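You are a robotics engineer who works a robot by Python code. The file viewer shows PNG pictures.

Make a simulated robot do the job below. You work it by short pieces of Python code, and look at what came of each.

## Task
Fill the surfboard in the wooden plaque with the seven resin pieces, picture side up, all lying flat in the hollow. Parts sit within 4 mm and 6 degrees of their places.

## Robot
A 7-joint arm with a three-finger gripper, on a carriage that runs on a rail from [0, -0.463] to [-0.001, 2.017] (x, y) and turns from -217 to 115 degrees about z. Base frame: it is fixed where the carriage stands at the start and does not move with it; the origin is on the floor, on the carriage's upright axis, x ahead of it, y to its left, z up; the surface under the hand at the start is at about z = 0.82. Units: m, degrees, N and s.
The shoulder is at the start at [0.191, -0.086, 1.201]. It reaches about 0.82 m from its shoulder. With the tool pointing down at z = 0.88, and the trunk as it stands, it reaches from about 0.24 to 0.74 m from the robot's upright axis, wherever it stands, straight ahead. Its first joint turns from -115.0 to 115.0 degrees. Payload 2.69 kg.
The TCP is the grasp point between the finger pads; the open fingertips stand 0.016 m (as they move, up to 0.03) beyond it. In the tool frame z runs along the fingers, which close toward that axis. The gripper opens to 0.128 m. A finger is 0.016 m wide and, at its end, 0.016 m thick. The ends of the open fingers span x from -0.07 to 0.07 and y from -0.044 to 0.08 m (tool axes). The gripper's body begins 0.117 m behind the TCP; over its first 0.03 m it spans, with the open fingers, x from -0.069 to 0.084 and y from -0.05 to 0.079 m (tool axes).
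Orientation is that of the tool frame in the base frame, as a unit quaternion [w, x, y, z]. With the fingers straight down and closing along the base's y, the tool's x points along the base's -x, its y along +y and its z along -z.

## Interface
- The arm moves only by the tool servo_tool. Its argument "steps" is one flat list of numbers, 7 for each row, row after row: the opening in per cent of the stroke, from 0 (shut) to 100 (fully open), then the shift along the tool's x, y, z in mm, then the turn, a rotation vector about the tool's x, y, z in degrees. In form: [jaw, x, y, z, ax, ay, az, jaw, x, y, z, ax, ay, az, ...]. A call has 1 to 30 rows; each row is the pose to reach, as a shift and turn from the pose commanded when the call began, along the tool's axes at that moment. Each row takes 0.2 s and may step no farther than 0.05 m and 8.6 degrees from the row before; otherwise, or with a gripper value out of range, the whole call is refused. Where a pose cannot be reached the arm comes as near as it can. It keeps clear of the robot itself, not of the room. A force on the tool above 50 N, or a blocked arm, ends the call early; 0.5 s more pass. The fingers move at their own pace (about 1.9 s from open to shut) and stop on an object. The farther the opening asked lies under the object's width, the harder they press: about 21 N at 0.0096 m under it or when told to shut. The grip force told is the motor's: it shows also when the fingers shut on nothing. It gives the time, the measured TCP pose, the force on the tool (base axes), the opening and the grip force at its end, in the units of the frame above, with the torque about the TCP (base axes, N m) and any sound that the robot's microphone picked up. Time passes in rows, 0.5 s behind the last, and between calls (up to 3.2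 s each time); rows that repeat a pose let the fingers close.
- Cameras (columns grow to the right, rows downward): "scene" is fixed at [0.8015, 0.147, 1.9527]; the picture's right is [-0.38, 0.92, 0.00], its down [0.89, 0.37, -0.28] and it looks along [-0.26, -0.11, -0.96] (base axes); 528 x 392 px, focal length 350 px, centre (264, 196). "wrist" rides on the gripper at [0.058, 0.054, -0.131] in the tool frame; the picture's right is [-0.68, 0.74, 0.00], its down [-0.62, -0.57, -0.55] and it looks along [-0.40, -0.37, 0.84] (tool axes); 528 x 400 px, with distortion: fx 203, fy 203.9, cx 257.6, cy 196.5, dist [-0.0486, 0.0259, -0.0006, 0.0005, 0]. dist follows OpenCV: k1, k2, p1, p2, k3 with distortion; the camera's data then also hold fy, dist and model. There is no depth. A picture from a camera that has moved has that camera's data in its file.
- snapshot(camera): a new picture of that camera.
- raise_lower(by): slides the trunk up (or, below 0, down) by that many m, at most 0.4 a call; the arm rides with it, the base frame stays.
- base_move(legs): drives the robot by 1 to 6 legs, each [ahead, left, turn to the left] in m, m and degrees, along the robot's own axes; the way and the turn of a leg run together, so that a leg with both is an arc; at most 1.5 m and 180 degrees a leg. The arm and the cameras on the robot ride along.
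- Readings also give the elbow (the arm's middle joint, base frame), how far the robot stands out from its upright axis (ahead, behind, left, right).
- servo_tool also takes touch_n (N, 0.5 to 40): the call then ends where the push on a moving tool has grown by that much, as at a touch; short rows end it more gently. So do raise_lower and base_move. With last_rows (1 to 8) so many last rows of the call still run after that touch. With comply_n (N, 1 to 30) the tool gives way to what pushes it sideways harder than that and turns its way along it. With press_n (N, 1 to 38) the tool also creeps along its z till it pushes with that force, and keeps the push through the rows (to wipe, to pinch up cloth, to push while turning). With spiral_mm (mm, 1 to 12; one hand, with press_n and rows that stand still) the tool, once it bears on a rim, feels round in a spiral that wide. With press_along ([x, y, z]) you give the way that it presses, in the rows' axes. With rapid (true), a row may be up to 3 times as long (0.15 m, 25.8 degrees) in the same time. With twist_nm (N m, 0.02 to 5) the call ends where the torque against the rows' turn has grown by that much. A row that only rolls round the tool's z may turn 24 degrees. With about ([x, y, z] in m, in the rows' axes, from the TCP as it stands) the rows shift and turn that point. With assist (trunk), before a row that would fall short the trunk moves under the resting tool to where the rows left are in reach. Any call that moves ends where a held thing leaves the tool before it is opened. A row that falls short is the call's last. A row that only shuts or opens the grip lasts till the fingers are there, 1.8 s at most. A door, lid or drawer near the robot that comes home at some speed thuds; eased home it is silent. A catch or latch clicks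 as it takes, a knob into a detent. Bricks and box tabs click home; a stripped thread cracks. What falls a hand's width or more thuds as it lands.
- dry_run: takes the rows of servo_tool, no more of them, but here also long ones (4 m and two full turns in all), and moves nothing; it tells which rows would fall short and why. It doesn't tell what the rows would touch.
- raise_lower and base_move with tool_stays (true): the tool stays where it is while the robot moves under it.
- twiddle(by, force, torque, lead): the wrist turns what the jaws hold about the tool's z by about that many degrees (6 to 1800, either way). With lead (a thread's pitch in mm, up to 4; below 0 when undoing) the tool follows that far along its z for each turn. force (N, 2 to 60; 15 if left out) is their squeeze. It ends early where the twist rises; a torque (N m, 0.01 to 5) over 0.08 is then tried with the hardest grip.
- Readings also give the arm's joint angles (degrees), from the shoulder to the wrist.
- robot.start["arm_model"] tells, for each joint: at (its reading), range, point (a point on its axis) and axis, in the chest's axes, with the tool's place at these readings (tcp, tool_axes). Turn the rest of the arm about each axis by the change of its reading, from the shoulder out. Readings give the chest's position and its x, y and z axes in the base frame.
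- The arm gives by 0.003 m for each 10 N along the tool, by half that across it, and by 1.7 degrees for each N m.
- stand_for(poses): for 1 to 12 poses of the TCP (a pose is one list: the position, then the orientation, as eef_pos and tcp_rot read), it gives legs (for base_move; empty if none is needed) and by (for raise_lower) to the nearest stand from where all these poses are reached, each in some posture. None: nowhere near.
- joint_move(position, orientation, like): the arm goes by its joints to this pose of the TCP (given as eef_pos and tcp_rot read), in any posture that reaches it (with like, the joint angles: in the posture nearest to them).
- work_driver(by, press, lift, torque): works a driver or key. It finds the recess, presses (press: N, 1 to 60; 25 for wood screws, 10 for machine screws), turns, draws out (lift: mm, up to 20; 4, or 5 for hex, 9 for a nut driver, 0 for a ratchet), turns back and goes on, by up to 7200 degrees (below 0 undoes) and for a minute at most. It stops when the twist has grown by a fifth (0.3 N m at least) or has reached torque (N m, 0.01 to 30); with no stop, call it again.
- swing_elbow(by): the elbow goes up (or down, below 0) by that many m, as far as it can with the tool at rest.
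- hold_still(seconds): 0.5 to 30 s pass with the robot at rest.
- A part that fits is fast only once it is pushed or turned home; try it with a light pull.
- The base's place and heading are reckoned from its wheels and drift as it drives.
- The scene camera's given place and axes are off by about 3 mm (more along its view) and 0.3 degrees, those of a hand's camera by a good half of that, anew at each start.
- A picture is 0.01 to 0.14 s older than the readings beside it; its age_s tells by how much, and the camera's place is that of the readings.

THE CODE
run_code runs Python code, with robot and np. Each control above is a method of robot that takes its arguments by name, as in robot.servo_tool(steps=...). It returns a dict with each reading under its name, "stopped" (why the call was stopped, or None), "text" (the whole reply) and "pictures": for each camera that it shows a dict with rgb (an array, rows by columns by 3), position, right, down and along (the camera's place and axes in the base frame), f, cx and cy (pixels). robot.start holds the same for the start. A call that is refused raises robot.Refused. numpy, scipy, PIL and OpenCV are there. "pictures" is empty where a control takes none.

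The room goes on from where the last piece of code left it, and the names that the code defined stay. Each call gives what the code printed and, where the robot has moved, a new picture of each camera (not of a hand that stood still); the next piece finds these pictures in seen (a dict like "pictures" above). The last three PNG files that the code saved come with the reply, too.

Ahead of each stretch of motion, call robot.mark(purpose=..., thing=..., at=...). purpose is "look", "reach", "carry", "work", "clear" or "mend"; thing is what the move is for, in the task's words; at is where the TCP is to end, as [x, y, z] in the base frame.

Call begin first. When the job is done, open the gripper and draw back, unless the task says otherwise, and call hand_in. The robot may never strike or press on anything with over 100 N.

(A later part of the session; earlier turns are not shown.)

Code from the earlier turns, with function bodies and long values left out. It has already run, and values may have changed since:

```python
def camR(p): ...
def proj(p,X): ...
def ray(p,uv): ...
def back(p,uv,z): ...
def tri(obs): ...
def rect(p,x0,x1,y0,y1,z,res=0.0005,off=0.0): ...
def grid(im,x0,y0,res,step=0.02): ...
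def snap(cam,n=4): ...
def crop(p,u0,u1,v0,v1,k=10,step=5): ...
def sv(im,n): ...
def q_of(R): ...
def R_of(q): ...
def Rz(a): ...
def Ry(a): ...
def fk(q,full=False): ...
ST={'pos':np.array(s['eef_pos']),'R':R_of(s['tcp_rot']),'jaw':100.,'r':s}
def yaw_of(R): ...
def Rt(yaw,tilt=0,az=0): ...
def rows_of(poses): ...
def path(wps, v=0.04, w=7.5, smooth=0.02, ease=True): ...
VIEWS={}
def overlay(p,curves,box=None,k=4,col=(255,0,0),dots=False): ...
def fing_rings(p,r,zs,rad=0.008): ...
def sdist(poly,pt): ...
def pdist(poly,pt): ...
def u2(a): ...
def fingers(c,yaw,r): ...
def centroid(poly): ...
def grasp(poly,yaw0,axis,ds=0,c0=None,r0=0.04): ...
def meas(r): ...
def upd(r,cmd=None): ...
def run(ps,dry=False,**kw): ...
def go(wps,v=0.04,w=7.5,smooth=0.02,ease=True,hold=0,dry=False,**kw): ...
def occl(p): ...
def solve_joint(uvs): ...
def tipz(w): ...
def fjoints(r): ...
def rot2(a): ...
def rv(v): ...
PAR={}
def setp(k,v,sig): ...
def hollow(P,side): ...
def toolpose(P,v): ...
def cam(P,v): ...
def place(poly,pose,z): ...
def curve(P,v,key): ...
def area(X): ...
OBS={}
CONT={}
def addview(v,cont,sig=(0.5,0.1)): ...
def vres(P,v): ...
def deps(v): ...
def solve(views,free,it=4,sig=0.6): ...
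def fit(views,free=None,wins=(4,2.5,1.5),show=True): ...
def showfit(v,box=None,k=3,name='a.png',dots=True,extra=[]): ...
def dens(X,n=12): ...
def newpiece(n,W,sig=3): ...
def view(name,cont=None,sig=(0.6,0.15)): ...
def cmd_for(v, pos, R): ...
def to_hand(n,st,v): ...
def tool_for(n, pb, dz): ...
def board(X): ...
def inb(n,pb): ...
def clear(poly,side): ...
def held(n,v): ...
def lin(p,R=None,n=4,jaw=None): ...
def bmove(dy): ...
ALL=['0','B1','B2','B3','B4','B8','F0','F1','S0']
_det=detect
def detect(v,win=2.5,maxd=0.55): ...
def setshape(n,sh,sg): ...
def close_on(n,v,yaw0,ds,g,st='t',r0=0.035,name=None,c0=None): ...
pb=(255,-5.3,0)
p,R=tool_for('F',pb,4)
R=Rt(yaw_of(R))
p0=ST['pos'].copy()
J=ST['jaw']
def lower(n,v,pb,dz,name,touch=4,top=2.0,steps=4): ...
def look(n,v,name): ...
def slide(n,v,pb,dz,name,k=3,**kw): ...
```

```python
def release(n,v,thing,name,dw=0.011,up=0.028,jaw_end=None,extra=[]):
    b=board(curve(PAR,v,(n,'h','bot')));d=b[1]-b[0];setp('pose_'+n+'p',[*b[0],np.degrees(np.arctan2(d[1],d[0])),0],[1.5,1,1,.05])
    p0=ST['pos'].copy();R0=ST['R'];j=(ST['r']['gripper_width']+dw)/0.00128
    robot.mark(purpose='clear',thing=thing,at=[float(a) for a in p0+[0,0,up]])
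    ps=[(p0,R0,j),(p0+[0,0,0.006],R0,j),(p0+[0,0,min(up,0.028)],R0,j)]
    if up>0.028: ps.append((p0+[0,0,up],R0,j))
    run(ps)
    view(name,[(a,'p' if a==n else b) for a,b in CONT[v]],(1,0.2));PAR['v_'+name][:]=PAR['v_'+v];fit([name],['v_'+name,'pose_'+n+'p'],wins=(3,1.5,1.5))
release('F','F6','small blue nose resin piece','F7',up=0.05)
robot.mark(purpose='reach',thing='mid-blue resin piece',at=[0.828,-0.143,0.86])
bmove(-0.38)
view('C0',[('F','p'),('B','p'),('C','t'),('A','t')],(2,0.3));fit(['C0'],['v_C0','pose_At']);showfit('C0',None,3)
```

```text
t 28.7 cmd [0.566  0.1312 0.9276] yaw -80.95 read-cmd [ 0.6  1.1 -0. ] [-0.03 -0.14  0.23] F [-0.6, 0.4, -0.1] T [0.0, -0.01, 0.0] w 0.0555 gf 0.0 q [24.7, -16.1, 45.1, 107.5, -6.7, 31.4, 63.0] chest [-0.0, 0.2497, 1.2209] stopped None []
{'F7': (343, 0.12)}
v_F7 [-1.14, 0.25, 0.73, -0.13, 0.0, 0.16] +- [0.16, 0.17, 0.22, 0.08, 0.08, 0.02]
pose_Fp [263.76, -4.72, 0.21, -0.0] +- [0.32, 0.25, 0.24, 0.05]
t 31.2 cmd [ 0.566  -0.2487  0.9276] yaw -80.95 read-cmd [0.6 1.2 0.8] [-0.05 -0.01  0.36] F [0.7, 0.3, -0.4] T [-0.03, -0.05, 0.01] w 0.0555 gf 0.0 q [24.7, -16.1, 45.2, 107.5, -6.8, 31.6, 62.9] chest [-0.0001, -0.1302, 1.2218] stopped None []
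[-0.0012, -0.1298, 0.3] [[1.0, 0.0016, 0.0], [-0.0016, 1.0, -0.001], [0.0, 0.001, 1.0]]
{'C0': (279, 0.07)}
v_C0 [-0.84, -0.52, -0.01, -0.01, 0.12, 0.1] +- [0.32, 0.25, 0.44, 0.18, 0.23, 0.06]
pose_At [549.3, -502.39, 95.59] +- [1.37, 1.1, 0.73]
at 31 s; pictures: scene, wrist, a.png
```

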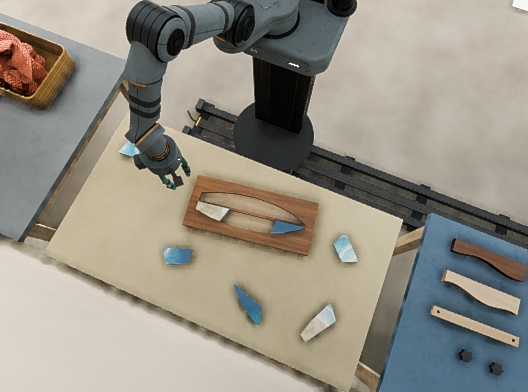

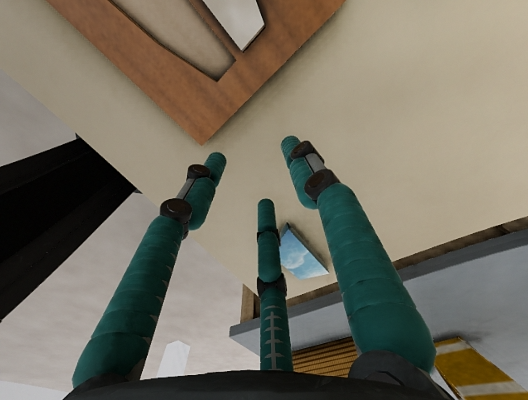

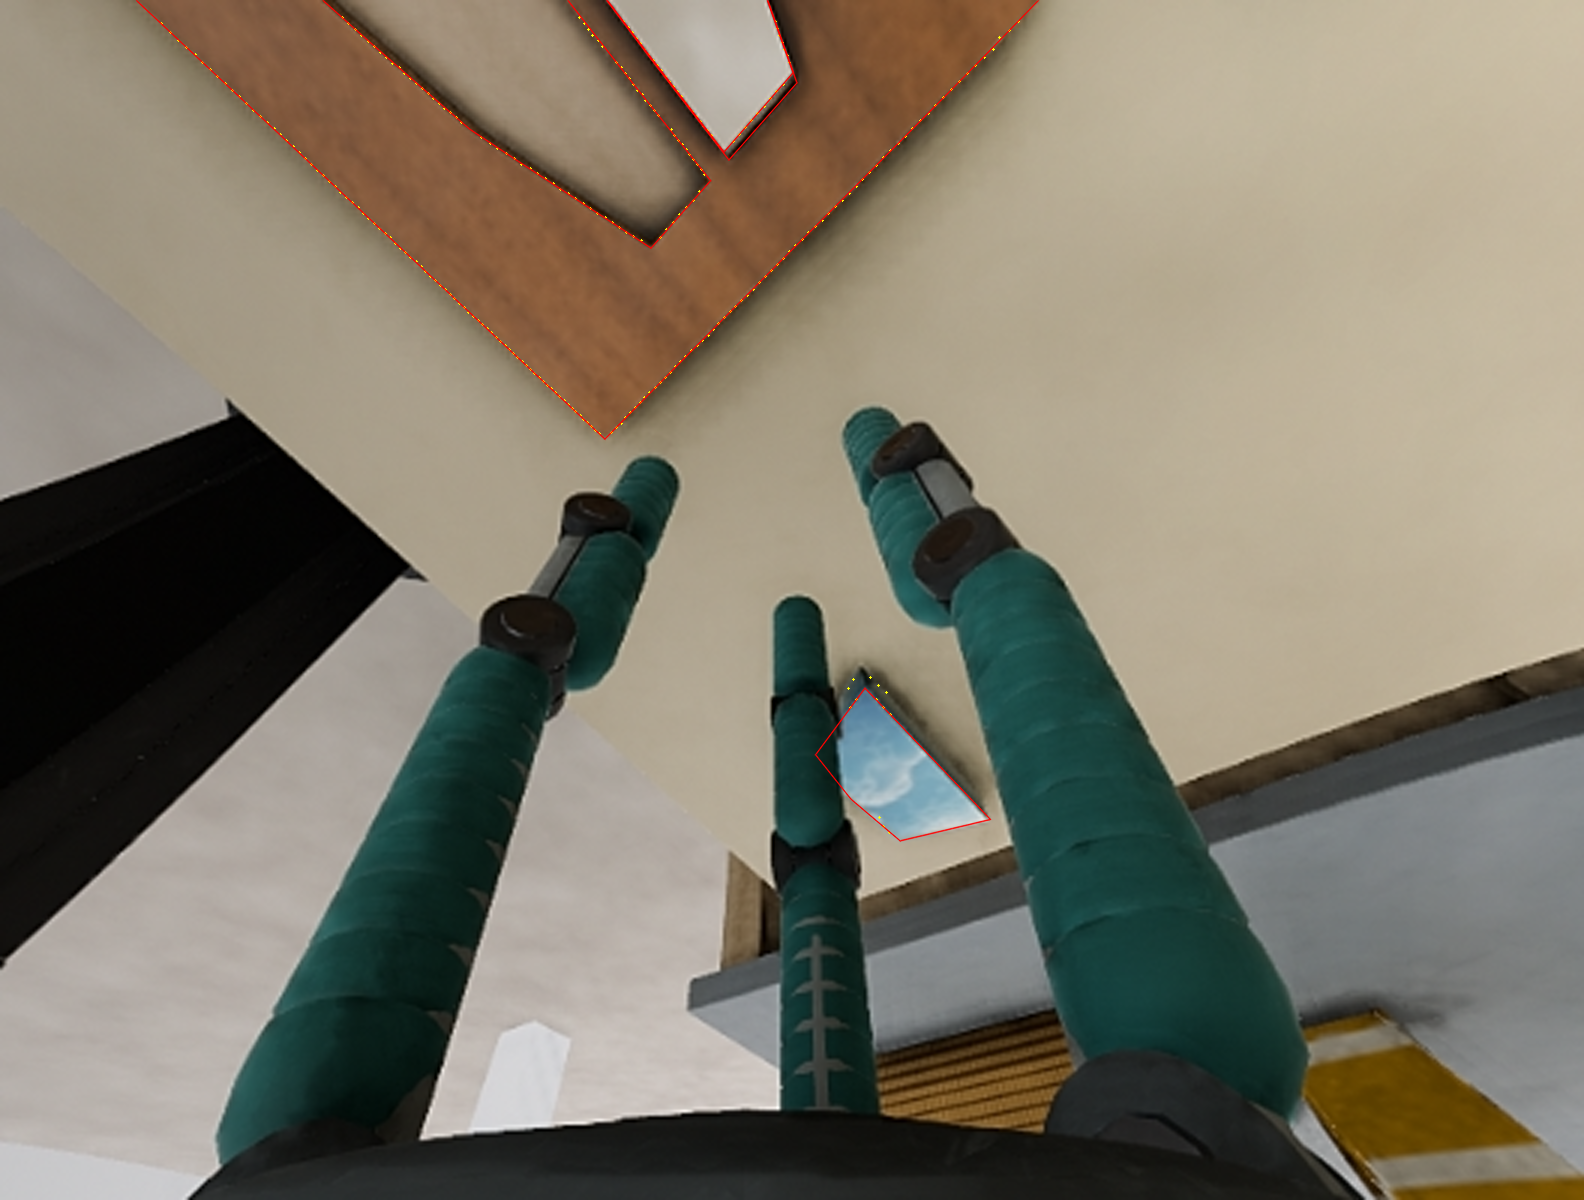

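```python
ALL+=['F4','F7','C0'];CONT['F4']=[('F','h'),('B','p'),('C','t')]
fit(ALL,wins=(1.5,),show=('he','pose_C','sh_C','pose_Bp','pose_Fp','sh_B','sh_F','z'))
def rake_pose(pose,a,b,tilt,gap,g,k=0):
    # a,b: contact points (piece frame, mm); outward normal is right of a->b ; g tip depth under top (mm)
    A,B=[rot2(pose[2])@np.array(x,float)+pose[:2] for x in(a,b)];d=B-A;L=np.linalg.norm(d);no=np.array([d[1],-d[0]])/L
    az=np.degrees(np.arctan2(no[1],no[0]));r=L/np.sqrt(3)/1000;w=2*(r-0.008);t=np.radians(tilt)
    M=np.r_[(A+B)/2+no*((8+10*np.sin(t))/np.cos(t)+gap),PAR['z'][0]+PAR['z'][2]-g]/1000
    R=Rt(az-90,tilt,az);p=M-R@[0,-r/2,tipz(w)]
    return p,Rt(az-90+120*k,tilt,az),w/0.00128
def moved(n,pose,d,da,f=1):
    g=centroid(PAR['sh_'+n].reshape(-1,2));G=rot2(pose[2])@g+pose[:2]+np.array(d)*f;a=pose[2]+da*f
    return np.r_[G-rot2(a)@g,a]
pC=PAR['pose_Ct'].copy();a,b=(26,-50.2),(68,-46)
pC2=moved('C',pC,(-54,-1),-10.2)
X=place(PAR['sh_C'].reshape(-1,2),pC2,837.4);print(board(X).round(1));g=grasp(X,-81,98.7);print(g,board(np.array(fingers(g[0],g[1],g[2]+0.008))))
w1=rake_pose(pC,a,b,27,8,-25);w2=rake_pose(pC,a,b,27,7,10);print(w1,w2)
go([(w1[0]+[-0.03,0,0.01],w1[1],w1[2]),w1,w2,rake_pose(pC2,a,b,27,0,10)],dry=True)
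```

```text
{'0': (536, 0.12), 'B1': (426, 0.17), 'B2': (419, 0.12), 'B3': (412, 0.13), 'B4': (679, 0.1), 'B8': (649, 0.09), 'F0': (539, 0.1), 'F1': (382, 0.1), 'S0': (318, 0.15), 'F2': (467, 0.12), 'F4': (396, 0.11), 'F7': (343, 0.1), 'C0': (278, 0.07)}
he [-0.2, 0.18, 0.11, 0.2, 0.08, -0.04] +- [0.4, 0.42, 0.65, 0.06, 0.05, 0.08]
pose_Bp [1.41, -4.25, 0.08, 0.01] +- [0.32, 0.15, 0.19, 0.05]
pose_Ct [782.59, -210.15, 108.82] +- [0.51, 0.68, 0.29]
pose_Fp [263.44, -4.66, 0.19, -0.0] +- [0.53, 0.26, 0.25, 0.05]
sh_B [0.0, -0.0, 104.47, 0.0, 84.38, -45.31, 54.57, -41.12, -0.02, -25.27] +- [0.0, 0.0, 0.81, 0.0, 0.51, 0.31, 1.91, 0.51, 0.52, 0.2]
sh_C [-0.0, 0.0, 95.92, 0.0, 87.1, -41.84, 67.64, -45.97, 19.13, -50.71] +- [0.0, 0.0, 0.78, 0.0, 0.89, 1.53, 2.94, 0.6, 1.04, 0.56]
sh_F [0.0, -0.0, 93.84, -0.0, 78.47, -11.42, 32.09, -32.15, -9.31, -42.41] +- [0.0, 0.0, 0.59, 0.0, 0.74, 0.38, 0.86, 0.41, 1.49, 0.94]
z [820.1, 25.52, 17.33, 7.34] +- [0.68, 0.19, 0.13, 0.17]
[[ -59.  -111. ]
 [  36.9 -111.2]
 [  28.  -153.1]
 [   8.5 -157.1]
 [ -40.  -161.8]]
(array([ 0.72497149, -0.15894376]), np.float64(-81.37855579253394), np.float64(0.04255345101178876), np.float64(4.006468643642058e-26)) [[ -10.17422997 -174.96695351]
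 [  33.77588753  -99.2349167 ]
 [ -53.78503898  -99.03901686]]
(array([ 0.83056961, -0.1421114 ,  0.89460398]), array([[-0.41520199,  0.8105747 ,  0.41300844],
       [ 0.90972925,  0.36994768,  0.18849776],
       [-0.        ,  0.4539905 , -0.89100652]]), np.float64(25.577583218345172)) (array([ 0.82965988, -0.1425266 ,  0.85960398]), array([[-0.41520199,  0.8105747 ,  0.41300844],
       [ 0.90972925,  0.36994768,  0.18849776],
       [-0.        ,  0.4539905 , -0.89100652]]), np.float64(25.577583218345172))
11 rows; dry: every row is in reach
at 31 s; pictures: scene, wrist
```

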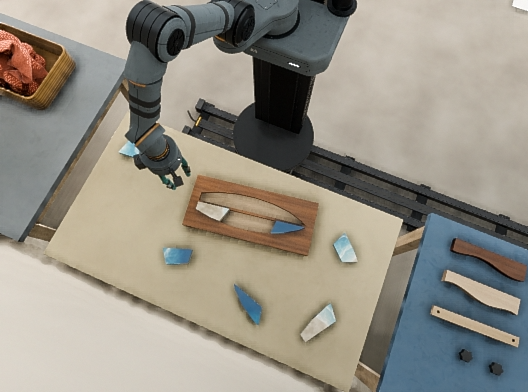

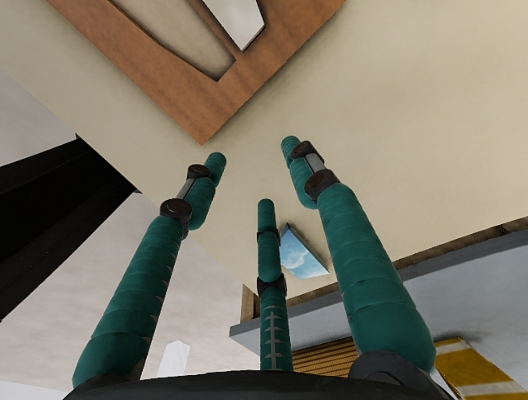

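```python
w2=rake_pose(pC,a,b,27,7,9)
r=go([(w1[0]+[-0.02,-0.005,0.01],w1[1],w1[2]),(*w1,0.025),(*w2,0.015)])
view('C1',[('F','p'),('B','p'),('C','t')],(1.2,0.25));fit(['C1'],['v_C1']);showfit('C1',None,3)
```

```text
t 33.8 cmd [ 0.8297 -0.1425  0.8606] yaw -65.47 read-cmd [0.6 0.1 1.2] [-0.06  0.12  0.4 ] F [0.3, 0.0, 0.1] T [0.01, 0.02, 0.01] w 0.0337 gf 0.1 q [12.8, -9.4, 84.8, 39.0, 12.1, 39.7, 35.4] chest [0.0002, -0.133, 1.2224] stopped None []
{'C1': (229, 0.18)}
v_C1 [-0.65, -0.85, 0.18, 0.28, 0.2, -0.08] +- [0.19, 0.19, 0.38, 0.15, 0.16, 0.08]
at 34 s; pictures: scene, wrist, a.png
```

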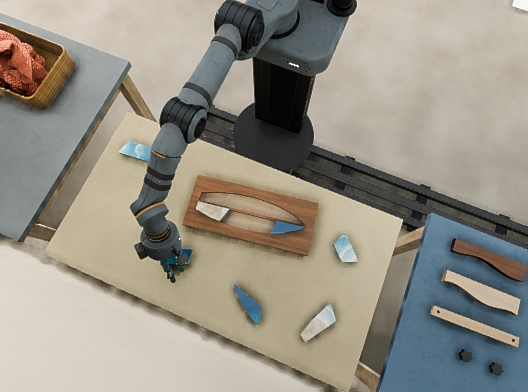

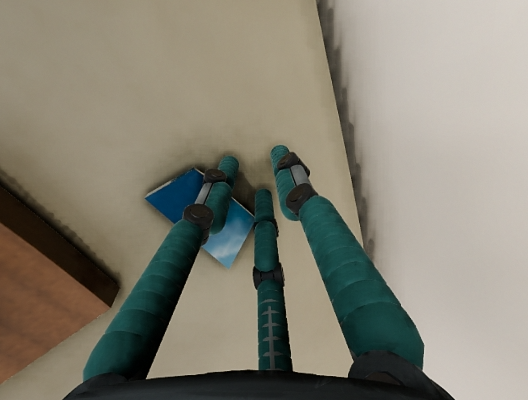

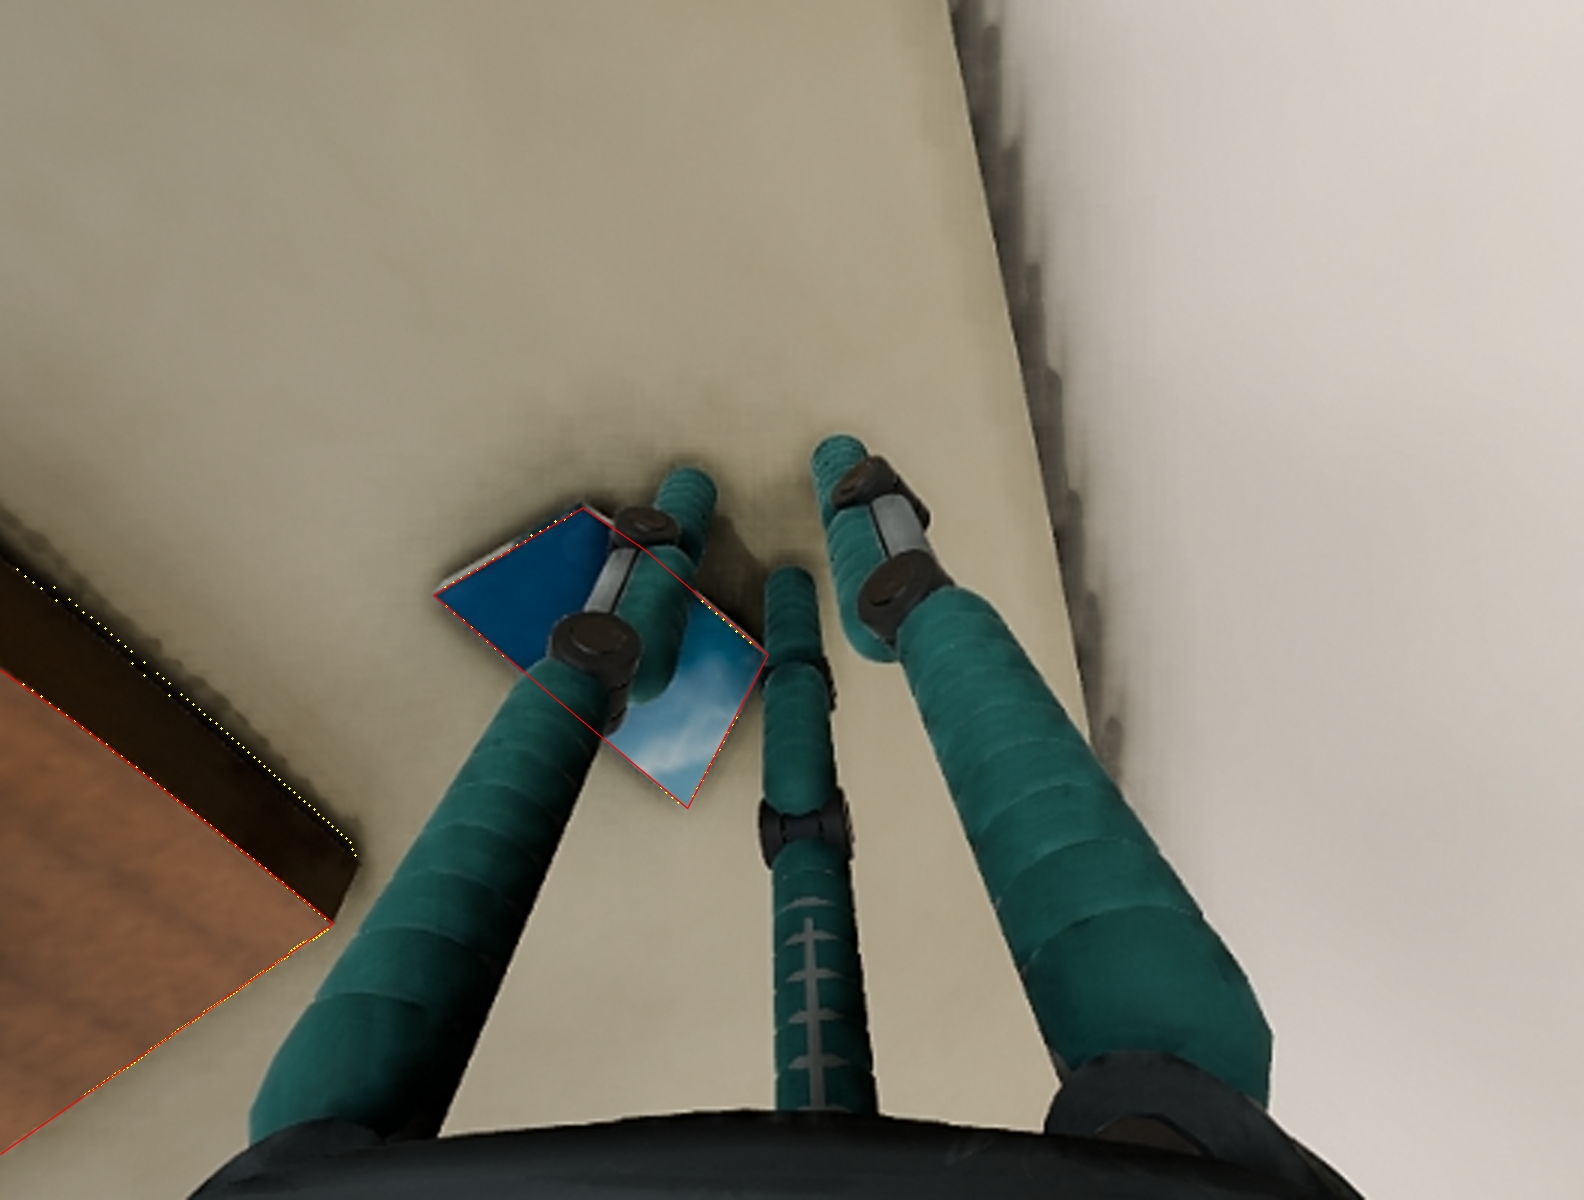

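```python
def off(v): t,Rv=toolpose(PAR,v);return VIEWS[v]['cmd'][0]-t
o=off('C1');ps=[]
for f in (0,0.1,0.28,0.48,0.68,0.86,1):
    p,R,j=rake_pose(moved('C',pC,(-54,-1),-10.2,f),a,b,27-9*f,0,9.5);ps.append((p+o,R,j))
robot.mark(purpose='work',thing='mid-blue resin piece',at=[float(x) for x in ps[-1][0]])
r=run(ps)
robot.mark(purpose='reach',thing='mid-blue resin piece',at=[float(g[0][0]),float(g[0][1]),0.859])
p0=ST['pos'].copy()
r=go([(p0+[0.003,0,0.028],ST['R'],ST['jaw'],0.02),([g[0][0],g[0][1],0.888],Rt(g[1]),64,0.03)])
setp('pose_Ct1',pC2,[4,4,4]);view('C2',[('F','p'),('B','p'),('C','t1')],(1.2,0.25));fit(['C2'],['v_C2','pose_Ct1'],wins=(6,4,2.5,1.5));showfit('C2',None,3)
```

```text
t 36.2 cmd [ 0.7736 -0.1514  0.8593] yaw -75.67 read-cmd [ 0.1 -0.3  1.2] [0.01 0.12 0.25] F [0.4, 0.1, -0.1] T [-0.01, 0.04, -0.02] w 0.0337 gf 0.0 q [9.8, -8.0, 74.0, 61.0, 2.3, 32.7, 56.7] chest [0.0002, -0.133, 1.2223] stopped None []
t 38.0 cmd [ 0.725  -0.1589  0.888 ] yaw -81.38 read-cmd [-1.   0.7  1.3] [-0.    0.02  0.28] F [0.2, 0.4, 0.4] T [0.03, -0.04, -0.02] w 0.0822 gf 0.1 q [4.5, -2.9, 76.8, 42.7, -19.7, 71.2, 59.9] chest [0.0001, -0.133, 1.2223] stopped None []
{'C2': (547, 0.11)}
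v_C2 [-0.89, 0.99, -0.81, 0.01, 0.06, 0.01] +- [0.13, 0.26, 0.27, 0.11, 0.06, 0.08]
pose_Ct1 [719.5, -210.94, 98.47] +- [0.28, 0.21, 0.23]
at 38 s; pictures: scene, wrist, a.png
```

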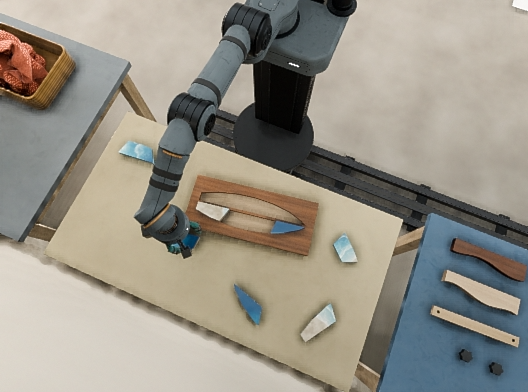

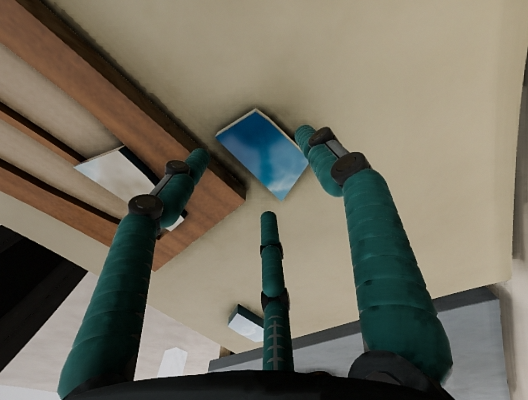

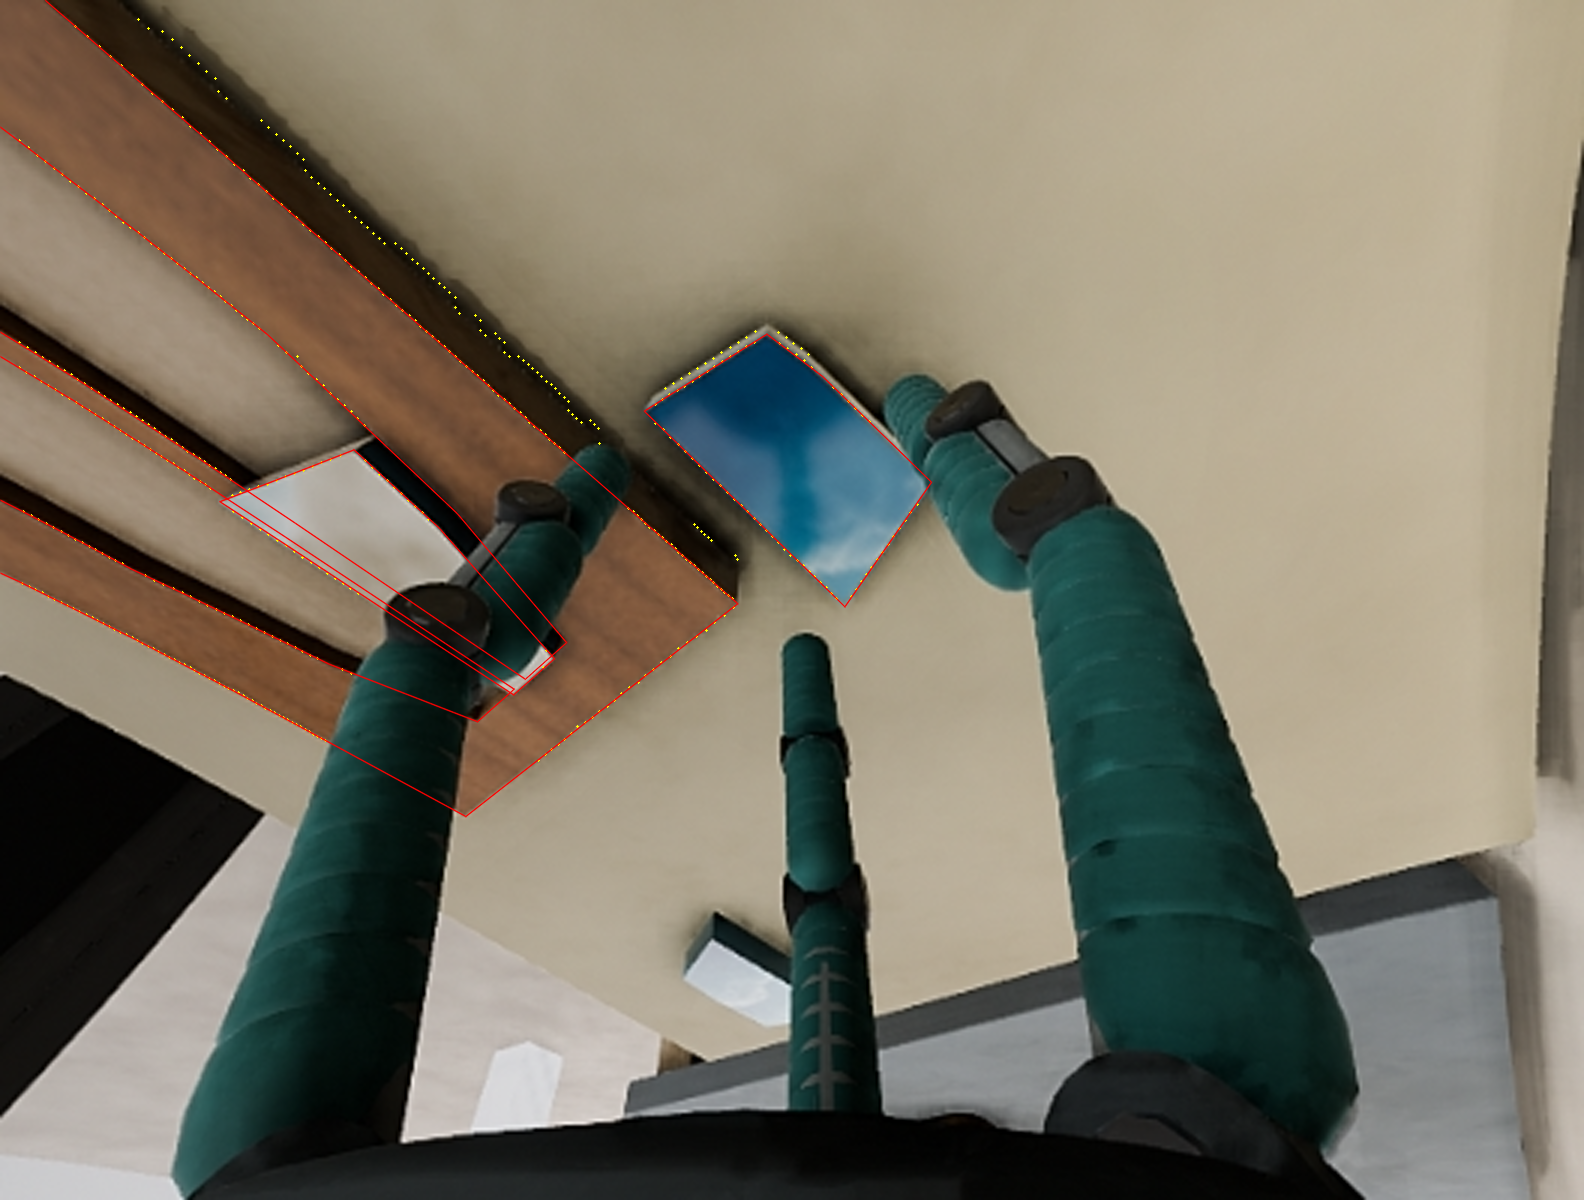

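```python
_det2=detect
def detect(v,win=2.5,maxd=0.55):
    _det(v,win,maxd);OBS[v]=[o for o in OBS[v] if 'floor' not in o[0] and o[0]!=('P','bot')]
ALL+=['C1','C2'];fit(ALL,wins=(1.5,1.5),show=('he','pose_C','sh_C','pose_Bp','pose_Fp','sh_B','sh_F','sh_G','z','v_C2','hol','rect'))
X=curve(PAR,'C2',('C','t1','top'));c,yw,rr,cost=grasp(X,-81,PAR['pose_Ct1'][2],-0.0005);print(board(X).round(1),board(np.array(fingers(c,yw,0.0491))))
w=2*(rr-0.008);ztop=(PAR['z'][0]+PAR['z'][2])/1000
p,R=cmd_for('C2',[c[0],c[1],ztop-0.008+tipz(w)],Rt(yw));R=Rt(yaw_of(R))
J=ST['jaw'];r=run([(p+[0,0,dz],R,J) for dz in (0.021,0.014,0.007,0)],touch_n=4)
view('C3',CONT['C2'],(1.2,0.25));fit(['C3'],['v_C3','pose_Ct1'])
if not r['stopped']:
    close_on('C','C3',-81,-0.0005,0.008,st='t1',r0=0.042,name='C4');showfit('C4',(150,370,90,260),6)
```

```text
{'0': (536, 0.13), 'B1': (407, 0.14), 'B2': (398, 0.11), 'B3': (379, 0.11), 'B4': (680, 0.09), 'B8': (648, 0.09), 'F0': (539, 0.11), 'F1': (349, 0.08), 'S0': (318, 0.15), 'F2': (421, 0.09), 'F4': (396, 0.1), 'F7': (345, 0.09), 'C0': (279, 0.07), 'C1': (173, 0.09), 'C2': (467, 0.07)}
he [-0.1, 0.1, 0.1, 0.21, 0.08, -0.05] +- [0.36, 0.38, 0.64, 0.05, 0.05, 0.08]
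hol [0.0, 29.92, 55.02, 46.05, 119.65, 55.09, 179.82, 56.14, 239.91, 50.17, 295.21, 37.26, 341.82, 16.53, 358.4, 3.83] +- [3.0, 0.13, 0.93, 0.21, 1.03, 0.12, 1.3, 0.1, 1.23, 0.25, 1.25, 0.38, 1.26, 0.62, 0.63, 3.0]
pose_Bp [1.43, -4.29, 0.23, 0.02] +- [0.31, 0.17, 0.18, 0.05]
pose_Ct [782.36, -209.7, 108.82] +- [0.39, 0.47, 0.19]
pose_Ct1 [719.79, -210.79, 98.54] +- [0.43, 0.49, 0.26]
pose_Fp [263.44, -4.68, 0.18, -0.0] +- [0.52, 0.26, 0.25, 0.05]
rect [-29.72, 384.89, 87.79, 3.78] +- [0.11, 0.42, 0.1, 0.02]
sh_B [-0.0, -0.0, 104.94, 0.0, 84.17, -45.31, 54.48, -41.13, -0.08, -25.24] +- [0.0, 0.0, 0.49, 0.0, 0.43, 0.26, 1.8, 0.46, 0.52, 0.2]
sh_C [-0.0, 0.0, 95.75, 0.0, 86.91, -42.17, 68.37, -45.9, 18.69, -50.64] +- [0.0, 0.0, 0.39, 0.0, 0.43, 0.51, 2.69, 0.43, 0.6, 0.43]
sh_F [0.0, -0.0, 93.85, -0.0, 78.47, -11.43, 32.08, -32.15, -9.23, -42.4] +- [0.0, 0.0, 0.59, 0.0, 0.74, 0.38, 0.86, 0.41, 1.48, 0.94]
sh_G [0.0, -0.0, 60.29, 0.0, 78.62, -51.31, 14.11, -50.13, -20.35, -45.34] +- [0.0, 0.0, 0.42, 0.0, 0.52, 0.44, 1.98, 0.26, 0.53, 0.48]
v_C2 [-0.55, 0.95, -0.58, 0.01, -0.01, 0.0] +- [0.5, 0.54, 0.43, 0.12, 0.09, 0.09]
z [820.43, 25.05, 17.22, 7.12] +- [0.67, 0.19, 0.13, 0.15]
[[ -60.4 -111.3]
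 [  35.3 -111.7]
 [  26.3 -153.8]
 [   7.7 -157.5]
 [ -42.  -162. ]] [[ -12.3173519  -173.8938348 ]
 [  30.49904644 -100.41468107]
 [ -54.54396651 -100.07416928]]
t 39.6 cmd [ 0.7268 -0.1623  0.8582] yaw -81.60 read-cmd [-0.5  1.9  0.1] [-0.   -0.01  0.5 ] F [-0.2, -0.8, -0.8] T [0.0, -0.01, -0.02] w 0.0822 gf 0.1 q [4.2, -2.2, 83.0, 36.2, -19.8, 71.5, 59.4] chest [0.0003, -0.133, 1.2223] stopped None []
{'C3': (422, 0.06)}
v_C3 [-0.81, 0.03, 0.37, 0.02, 0.01, 0.2] +- [0.14, 0.22, 0.2, 0.1, 0.05, 0.09]
pose_Ct1 [719.9, -210.76, 98.6] +- [0.27, 0.2, 0.22]
shift [ 0.   0.3 -0.3] -0.2 w 0.0691 [array([ 48.4, -55.8]), array([85.2,  8. ]), array([11.5,  8. ])]
t 40.4 cmd [ 0.7268 -0.1619  0.8579] yaw -81.85 read-cmd [-0.6  1.1  0.4] [-0.05 -0.04  0.19] F [0.5, 0.0, 0.2] T [-0.02, 0.02, -0.01] w 0.0685 gf 20.4 q [4.2, -2.1, 83.0, 36.3, -19.8, 71.4, 59.9] chest [0.0002, -0.133, 1.2223] stopped None []
{'C4': (406, 0.07)}
v_C4 [-0.47, 0.26, -0.04, 0.07, -0.06, 0.11] +- [0.15, 0.21, 0.21, 0.1, 0.05, 0.09]
pose_Ct2 [720.13, -210.98, 98.0] +- [0.35, 0.19, 0.29]
before [ 719.9  -210.76   98.6 ]
[ 48.47 -13.16 179.65 -20.4   -0.09  -0.03]
at 40 s; pictures: scene, wrist, a.png
```

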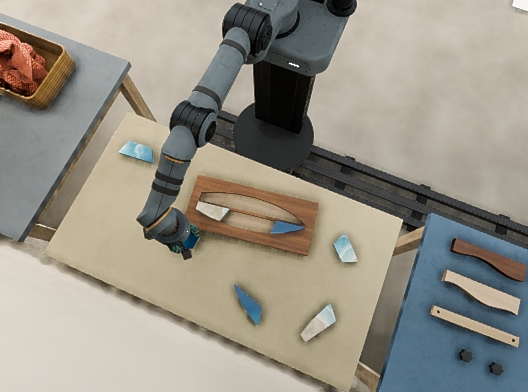

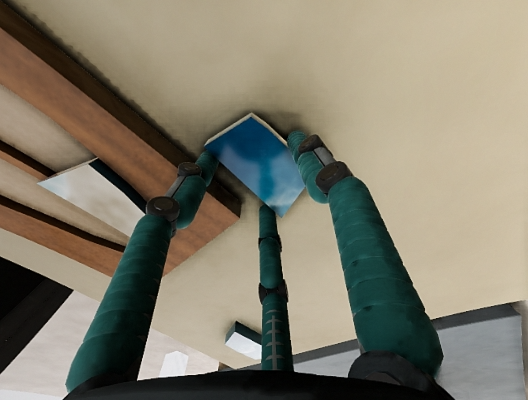

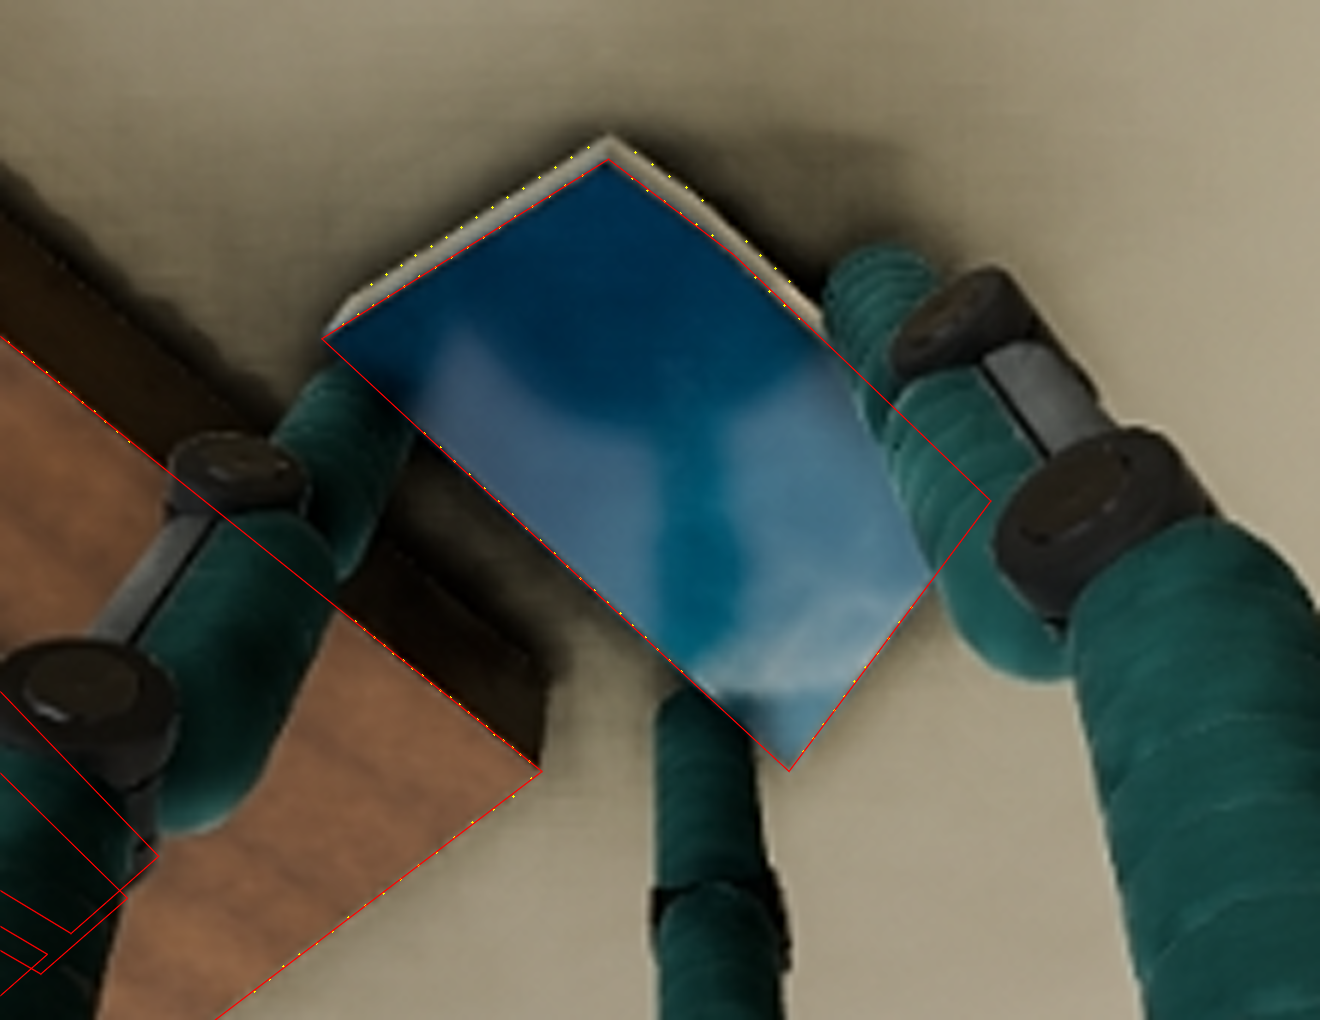

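```python
def best(n,s0,side):
    o=max(((clear(inb(n,(s0,side*t,a_)),side).min(),side*t,a_) for t in np.arange(3.9,6.5,0.1) for a_ in np.arange(-1.2,1.21,0.1)));return (s0,round(o[1],2),round(o[2],2)),round(o[0],2)
for s0 in (158,161,164,167.8): print(best('C',s0,-1))
pb=best('C',162,-1)[0]
p,R=tool_for('C',pb,4);R=Rt(yaw_of(R));p=p+off('C4')*[1,1,0]
robot.mark(purpose='carry',thing='mid-blue resin piece',at=[float(a) for a in tool_for('C',(167.7,-4.3,0),-7.2)[0]])
p0=ST['pos'].copy();J=ST['jaw']
r=go([(p0+[0,0,0.052],ST['R'],J,0.018),(p+[0,0,0.024],R,J,0.04),(p,R,J,0.012)])
view('C5',[('C','h'),('B','p'),('F','p')],(1,0.2));fit(['C5'],['v_C5','pose_Ch']);showfit('C5',(100,528,0,330),3);held('C','C5')
```

```text
((158, np.float64(-4.6), np.float64(0.0)), np.float64(0.82))
((161, np.float64(-4.7), np.float64(0.1)), np.float64(0.72))
((164, np.float64(-4.4), np.float64(0.0)), np.float64(0.61))
((167.8, np.float64(-4.3), np.float64(0.1)), np.float64(0.36))
t 43.5 cmd [0.5864 0.0419 0.8871] yaw -80.88 read-cmd [-0.8 -1.3 -0.6] [0.07 0.06 0.18] F [0.3, -0.4, -0.7] T [0.02, 0.0, -0.02] w 0.0685 gf 20.7 q [-4.8, -18.5, 55.7, 94.9, -8.6, 34.1, 95.3] chest [-0.0003, -0.1329, 1.2189] stopped None []
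{'C5': (599, 0.12)}
v_C5 [-0.28, 0.2, 0.48, 0.05, -0.0, 0.02] +- [0.07, 0.1, 0.11, 0.04, 0.07, 0.02]
pose_Ch [48.45, -13.28, 179.54, -20.4, -0.26, -0.08] +- [0.11, 0.26, 0.25, 0.24, 0.36, 0.3]
held C s,t,ang [160.75  -4.23] 0.0 above rim [4.3 4.3 4.1 4.1 4. ] clear [0.45 0.45 1.9  1.11 1.27]
at 43 s; pictures: scene, wrist, a.png
```

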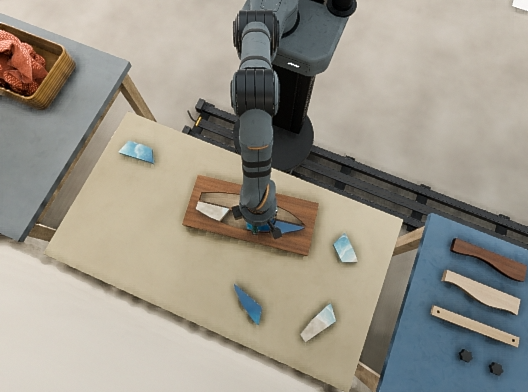

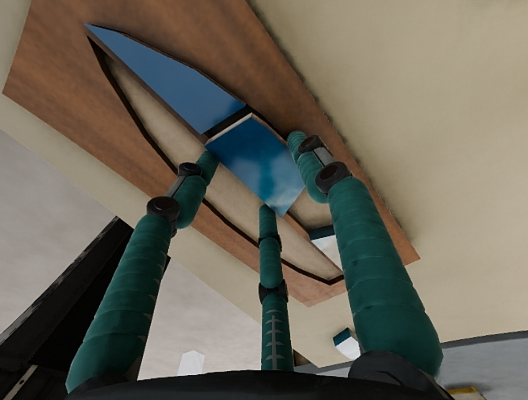

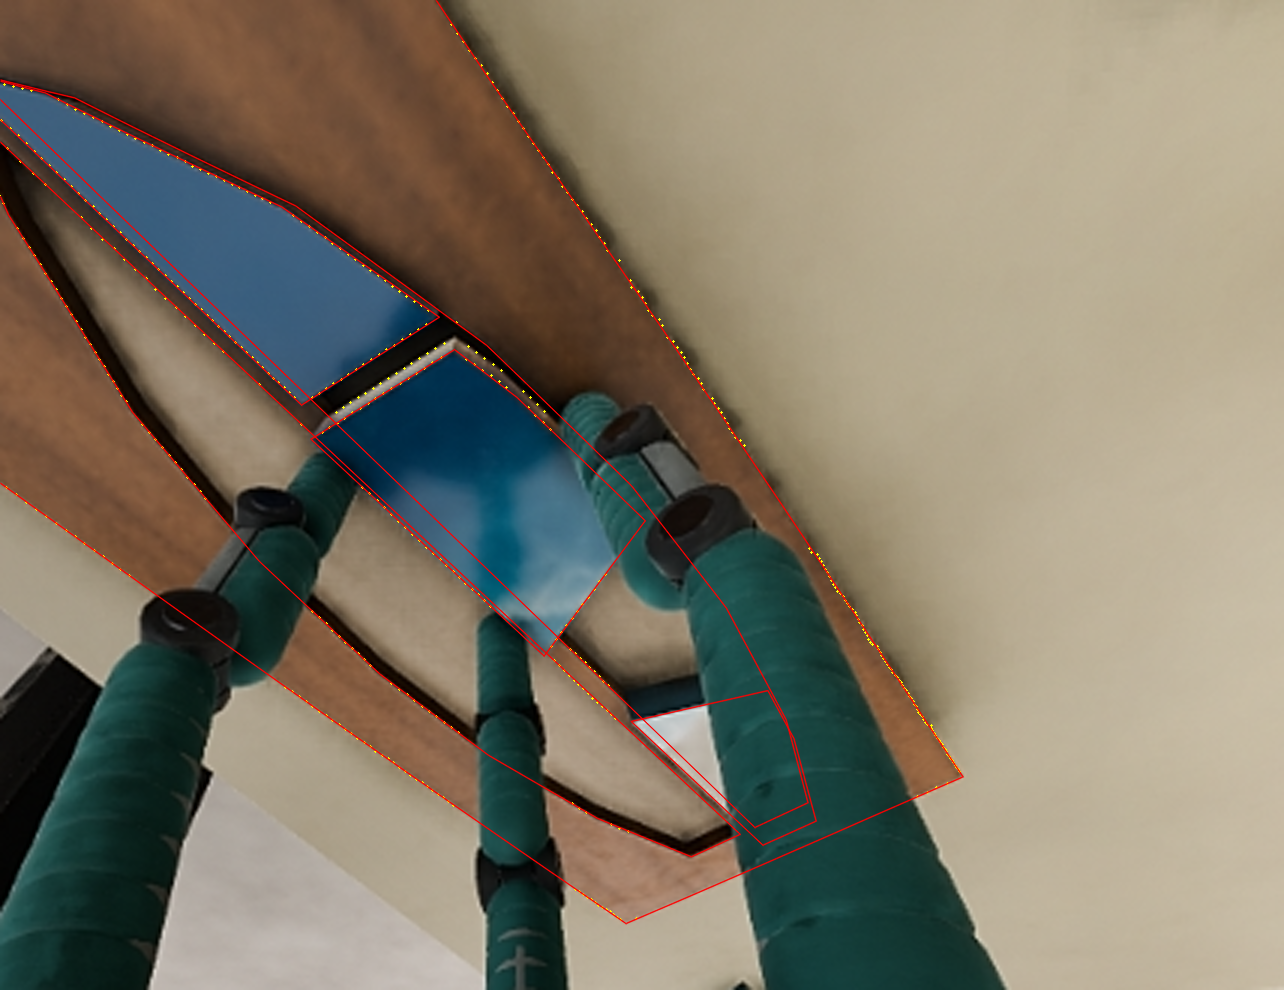

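```python
ALL+=['C5'];fit(ALL,wins=(1.5,),show=('pose_Fp','sh_F','sh_C','z'));held('C','C5')
r=lower('C','C5',(160.8,-4.6,0.05),-6,'C6')
```

```text
{'0': (536, 0.13), 'B1': (407, 0.14), 'B2': (398, 0.11), 'B3': (379, 0.11), 'B4': (680, 0.1), 'B8': (648, 0.09), 'F0': (539, 0.11), 'F1': (349, 0.08), 'S0': (318, 0.15), 'F2': (421, 0.09), 'F4': (396, 0.1), 'F7': (345, 0.09), 'C0': (279, 0.07), 'C1': (173, 0.09), 'C2': (467, 0.07), 'C5': (599, 0.07)}
pose_Fp [263.34, -4.74, 0.21, -0.01] +- [0.39, 0.14, 0.12, 0.05]
sh_C [-0.0, 0.0, 95.66, 0.0, 86.86, -42.13, 69.12, -45.87, 18.62, -50.57] +- [0.0, 0.0, 0.32, 0.0, 0.36, 0.36, 2.43, 0.38, 0.52, 0.41]
sh_F [0.0, -0.0, 93.68, -0.0, 78.37, -11.35, 31.96, -32.06, -8.85, -41.89] +- [0.0, 0.0, 0.48, 0.0, 0.71, 0.35, 0.72, 0.31, 0.42, 0.26]
z [820.38, 24.99, 17.19, 7.15] +- [0.49, 0.19, 0.13, 0.14]
held C s,t,ang [160.79  -4.26] 0.02 above rim [4.4 4.3 4.1 4.1 4.1] clear [0.47 0.43 1.98 1.07 1.33]
t 45.0 cmd [0.5865 0.0419 0.8768] yaw -80.86 read-cmd [-1.3 -0.6 -0.2] [-0.01  0.3   0.2 ] F [0.3, -0.1, -1.1] T [0.01, -0.02, 0.01] w 0.0685 gf 20.6 q [-5.0, -18.4, 57.4, 94.3, -8.3, 32.8, 95.7] chest [-0.0001, -0.1327, 1.2189] stopped None []
{'C6': (602, 0.08)}
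v_C6 [-0.22, 0.55, 0.2, 0.04, 0.11, -0.01] +- [0.05, 0.08, 0.09, 0.03, 0.06, 0.02]
pose_Ch [48.37, -13.15, 179.6, -20.41, -0.26, -0.12] +- [0.11, 0.27, 0.26, 0.24, 0.36, 0.3]
held C s,t,ang [161.55  -4.42] 0.07 above rim [-6.  -6.  -6.2 -6.2 -6.2] clear [0.63 0.52 1.7  0.88 1.14]
at 45 s; pictures: scene, wrist
```

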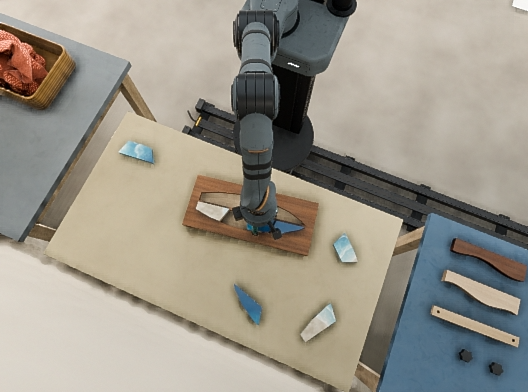

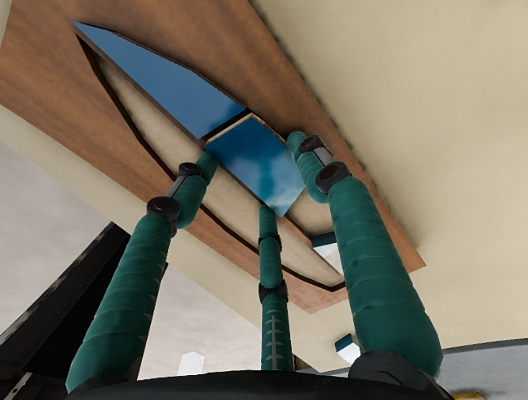

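```python
r=slide('C','C6',(168.4,-4.15,0.05),-6.6,'C7');fit(['C7'],['v_C7','pose_Ch','pose_Fp'],wins=(1.5,));held('C','C7');showfit('C7',(60,350,10,250),5,dots=False)
```

```text
t 45.9 cmd [0.585  0.0486 0.8763] yaw -80.87 read-cmd [-1.8 -1.2 -0.5] [-0.07  0.08  0.23] F [0.3, -0.4, 0.9] T [-0.06, 0.01, 0.0] w 0.0685 gf 21.1 q [-5.5, -18.7, 57.3, 94.8, -8.3, 31.9, 96.9] chest [-0.0001, -0.1327, 1.2189] stopped None []
{'C7': (580, 0.08)}
v_C7 [0.17, -0.13, 0.19, 0.07, 0.03, 0.03] +- [0.06, 0.12, 0.09, 0.04, 0.06, 0.02]
pose_Ch [48.47, -13.26, 179.54, -20.46, -0.18, 0.04] +- [0.17, 0.3, 0.29, 0.25, 0.37, 0.33]
held C s,t,ang [167.35  -4.25] 0.05 above rim [-7.  -6.8 -6.6 -6.6 -6.7] clear [0.46 0.38 0.52 0.46 0.74]
{'C7': (580, 0.07)}
v_C7 [0.2, -0.1, 0.14, 0.06, 0.07, 0.03] +- [0.07, 0.14, 0.11, 0.05, 0.08, 0.02]
pose_Ch [48.47, -13.26, 179.54, -20.46, -0.18, 0.04] +- [0.17, 0.3, 0.29, 0.25, 0.37, 0.33]
pose_Fp [263.22, -4.83, 0.22, -0.0] +- [0.21, 0.11, 0.09, 0.05]
held C s,t,ang [167.37  -4.25] 0.05 above rim [-7.1 -6.8 -6.7 -6.7 -6.8] clear [0.47 0.39 0.51 0.45 0.73]
at 46 s; pictures: scene, wrist, a.png
```

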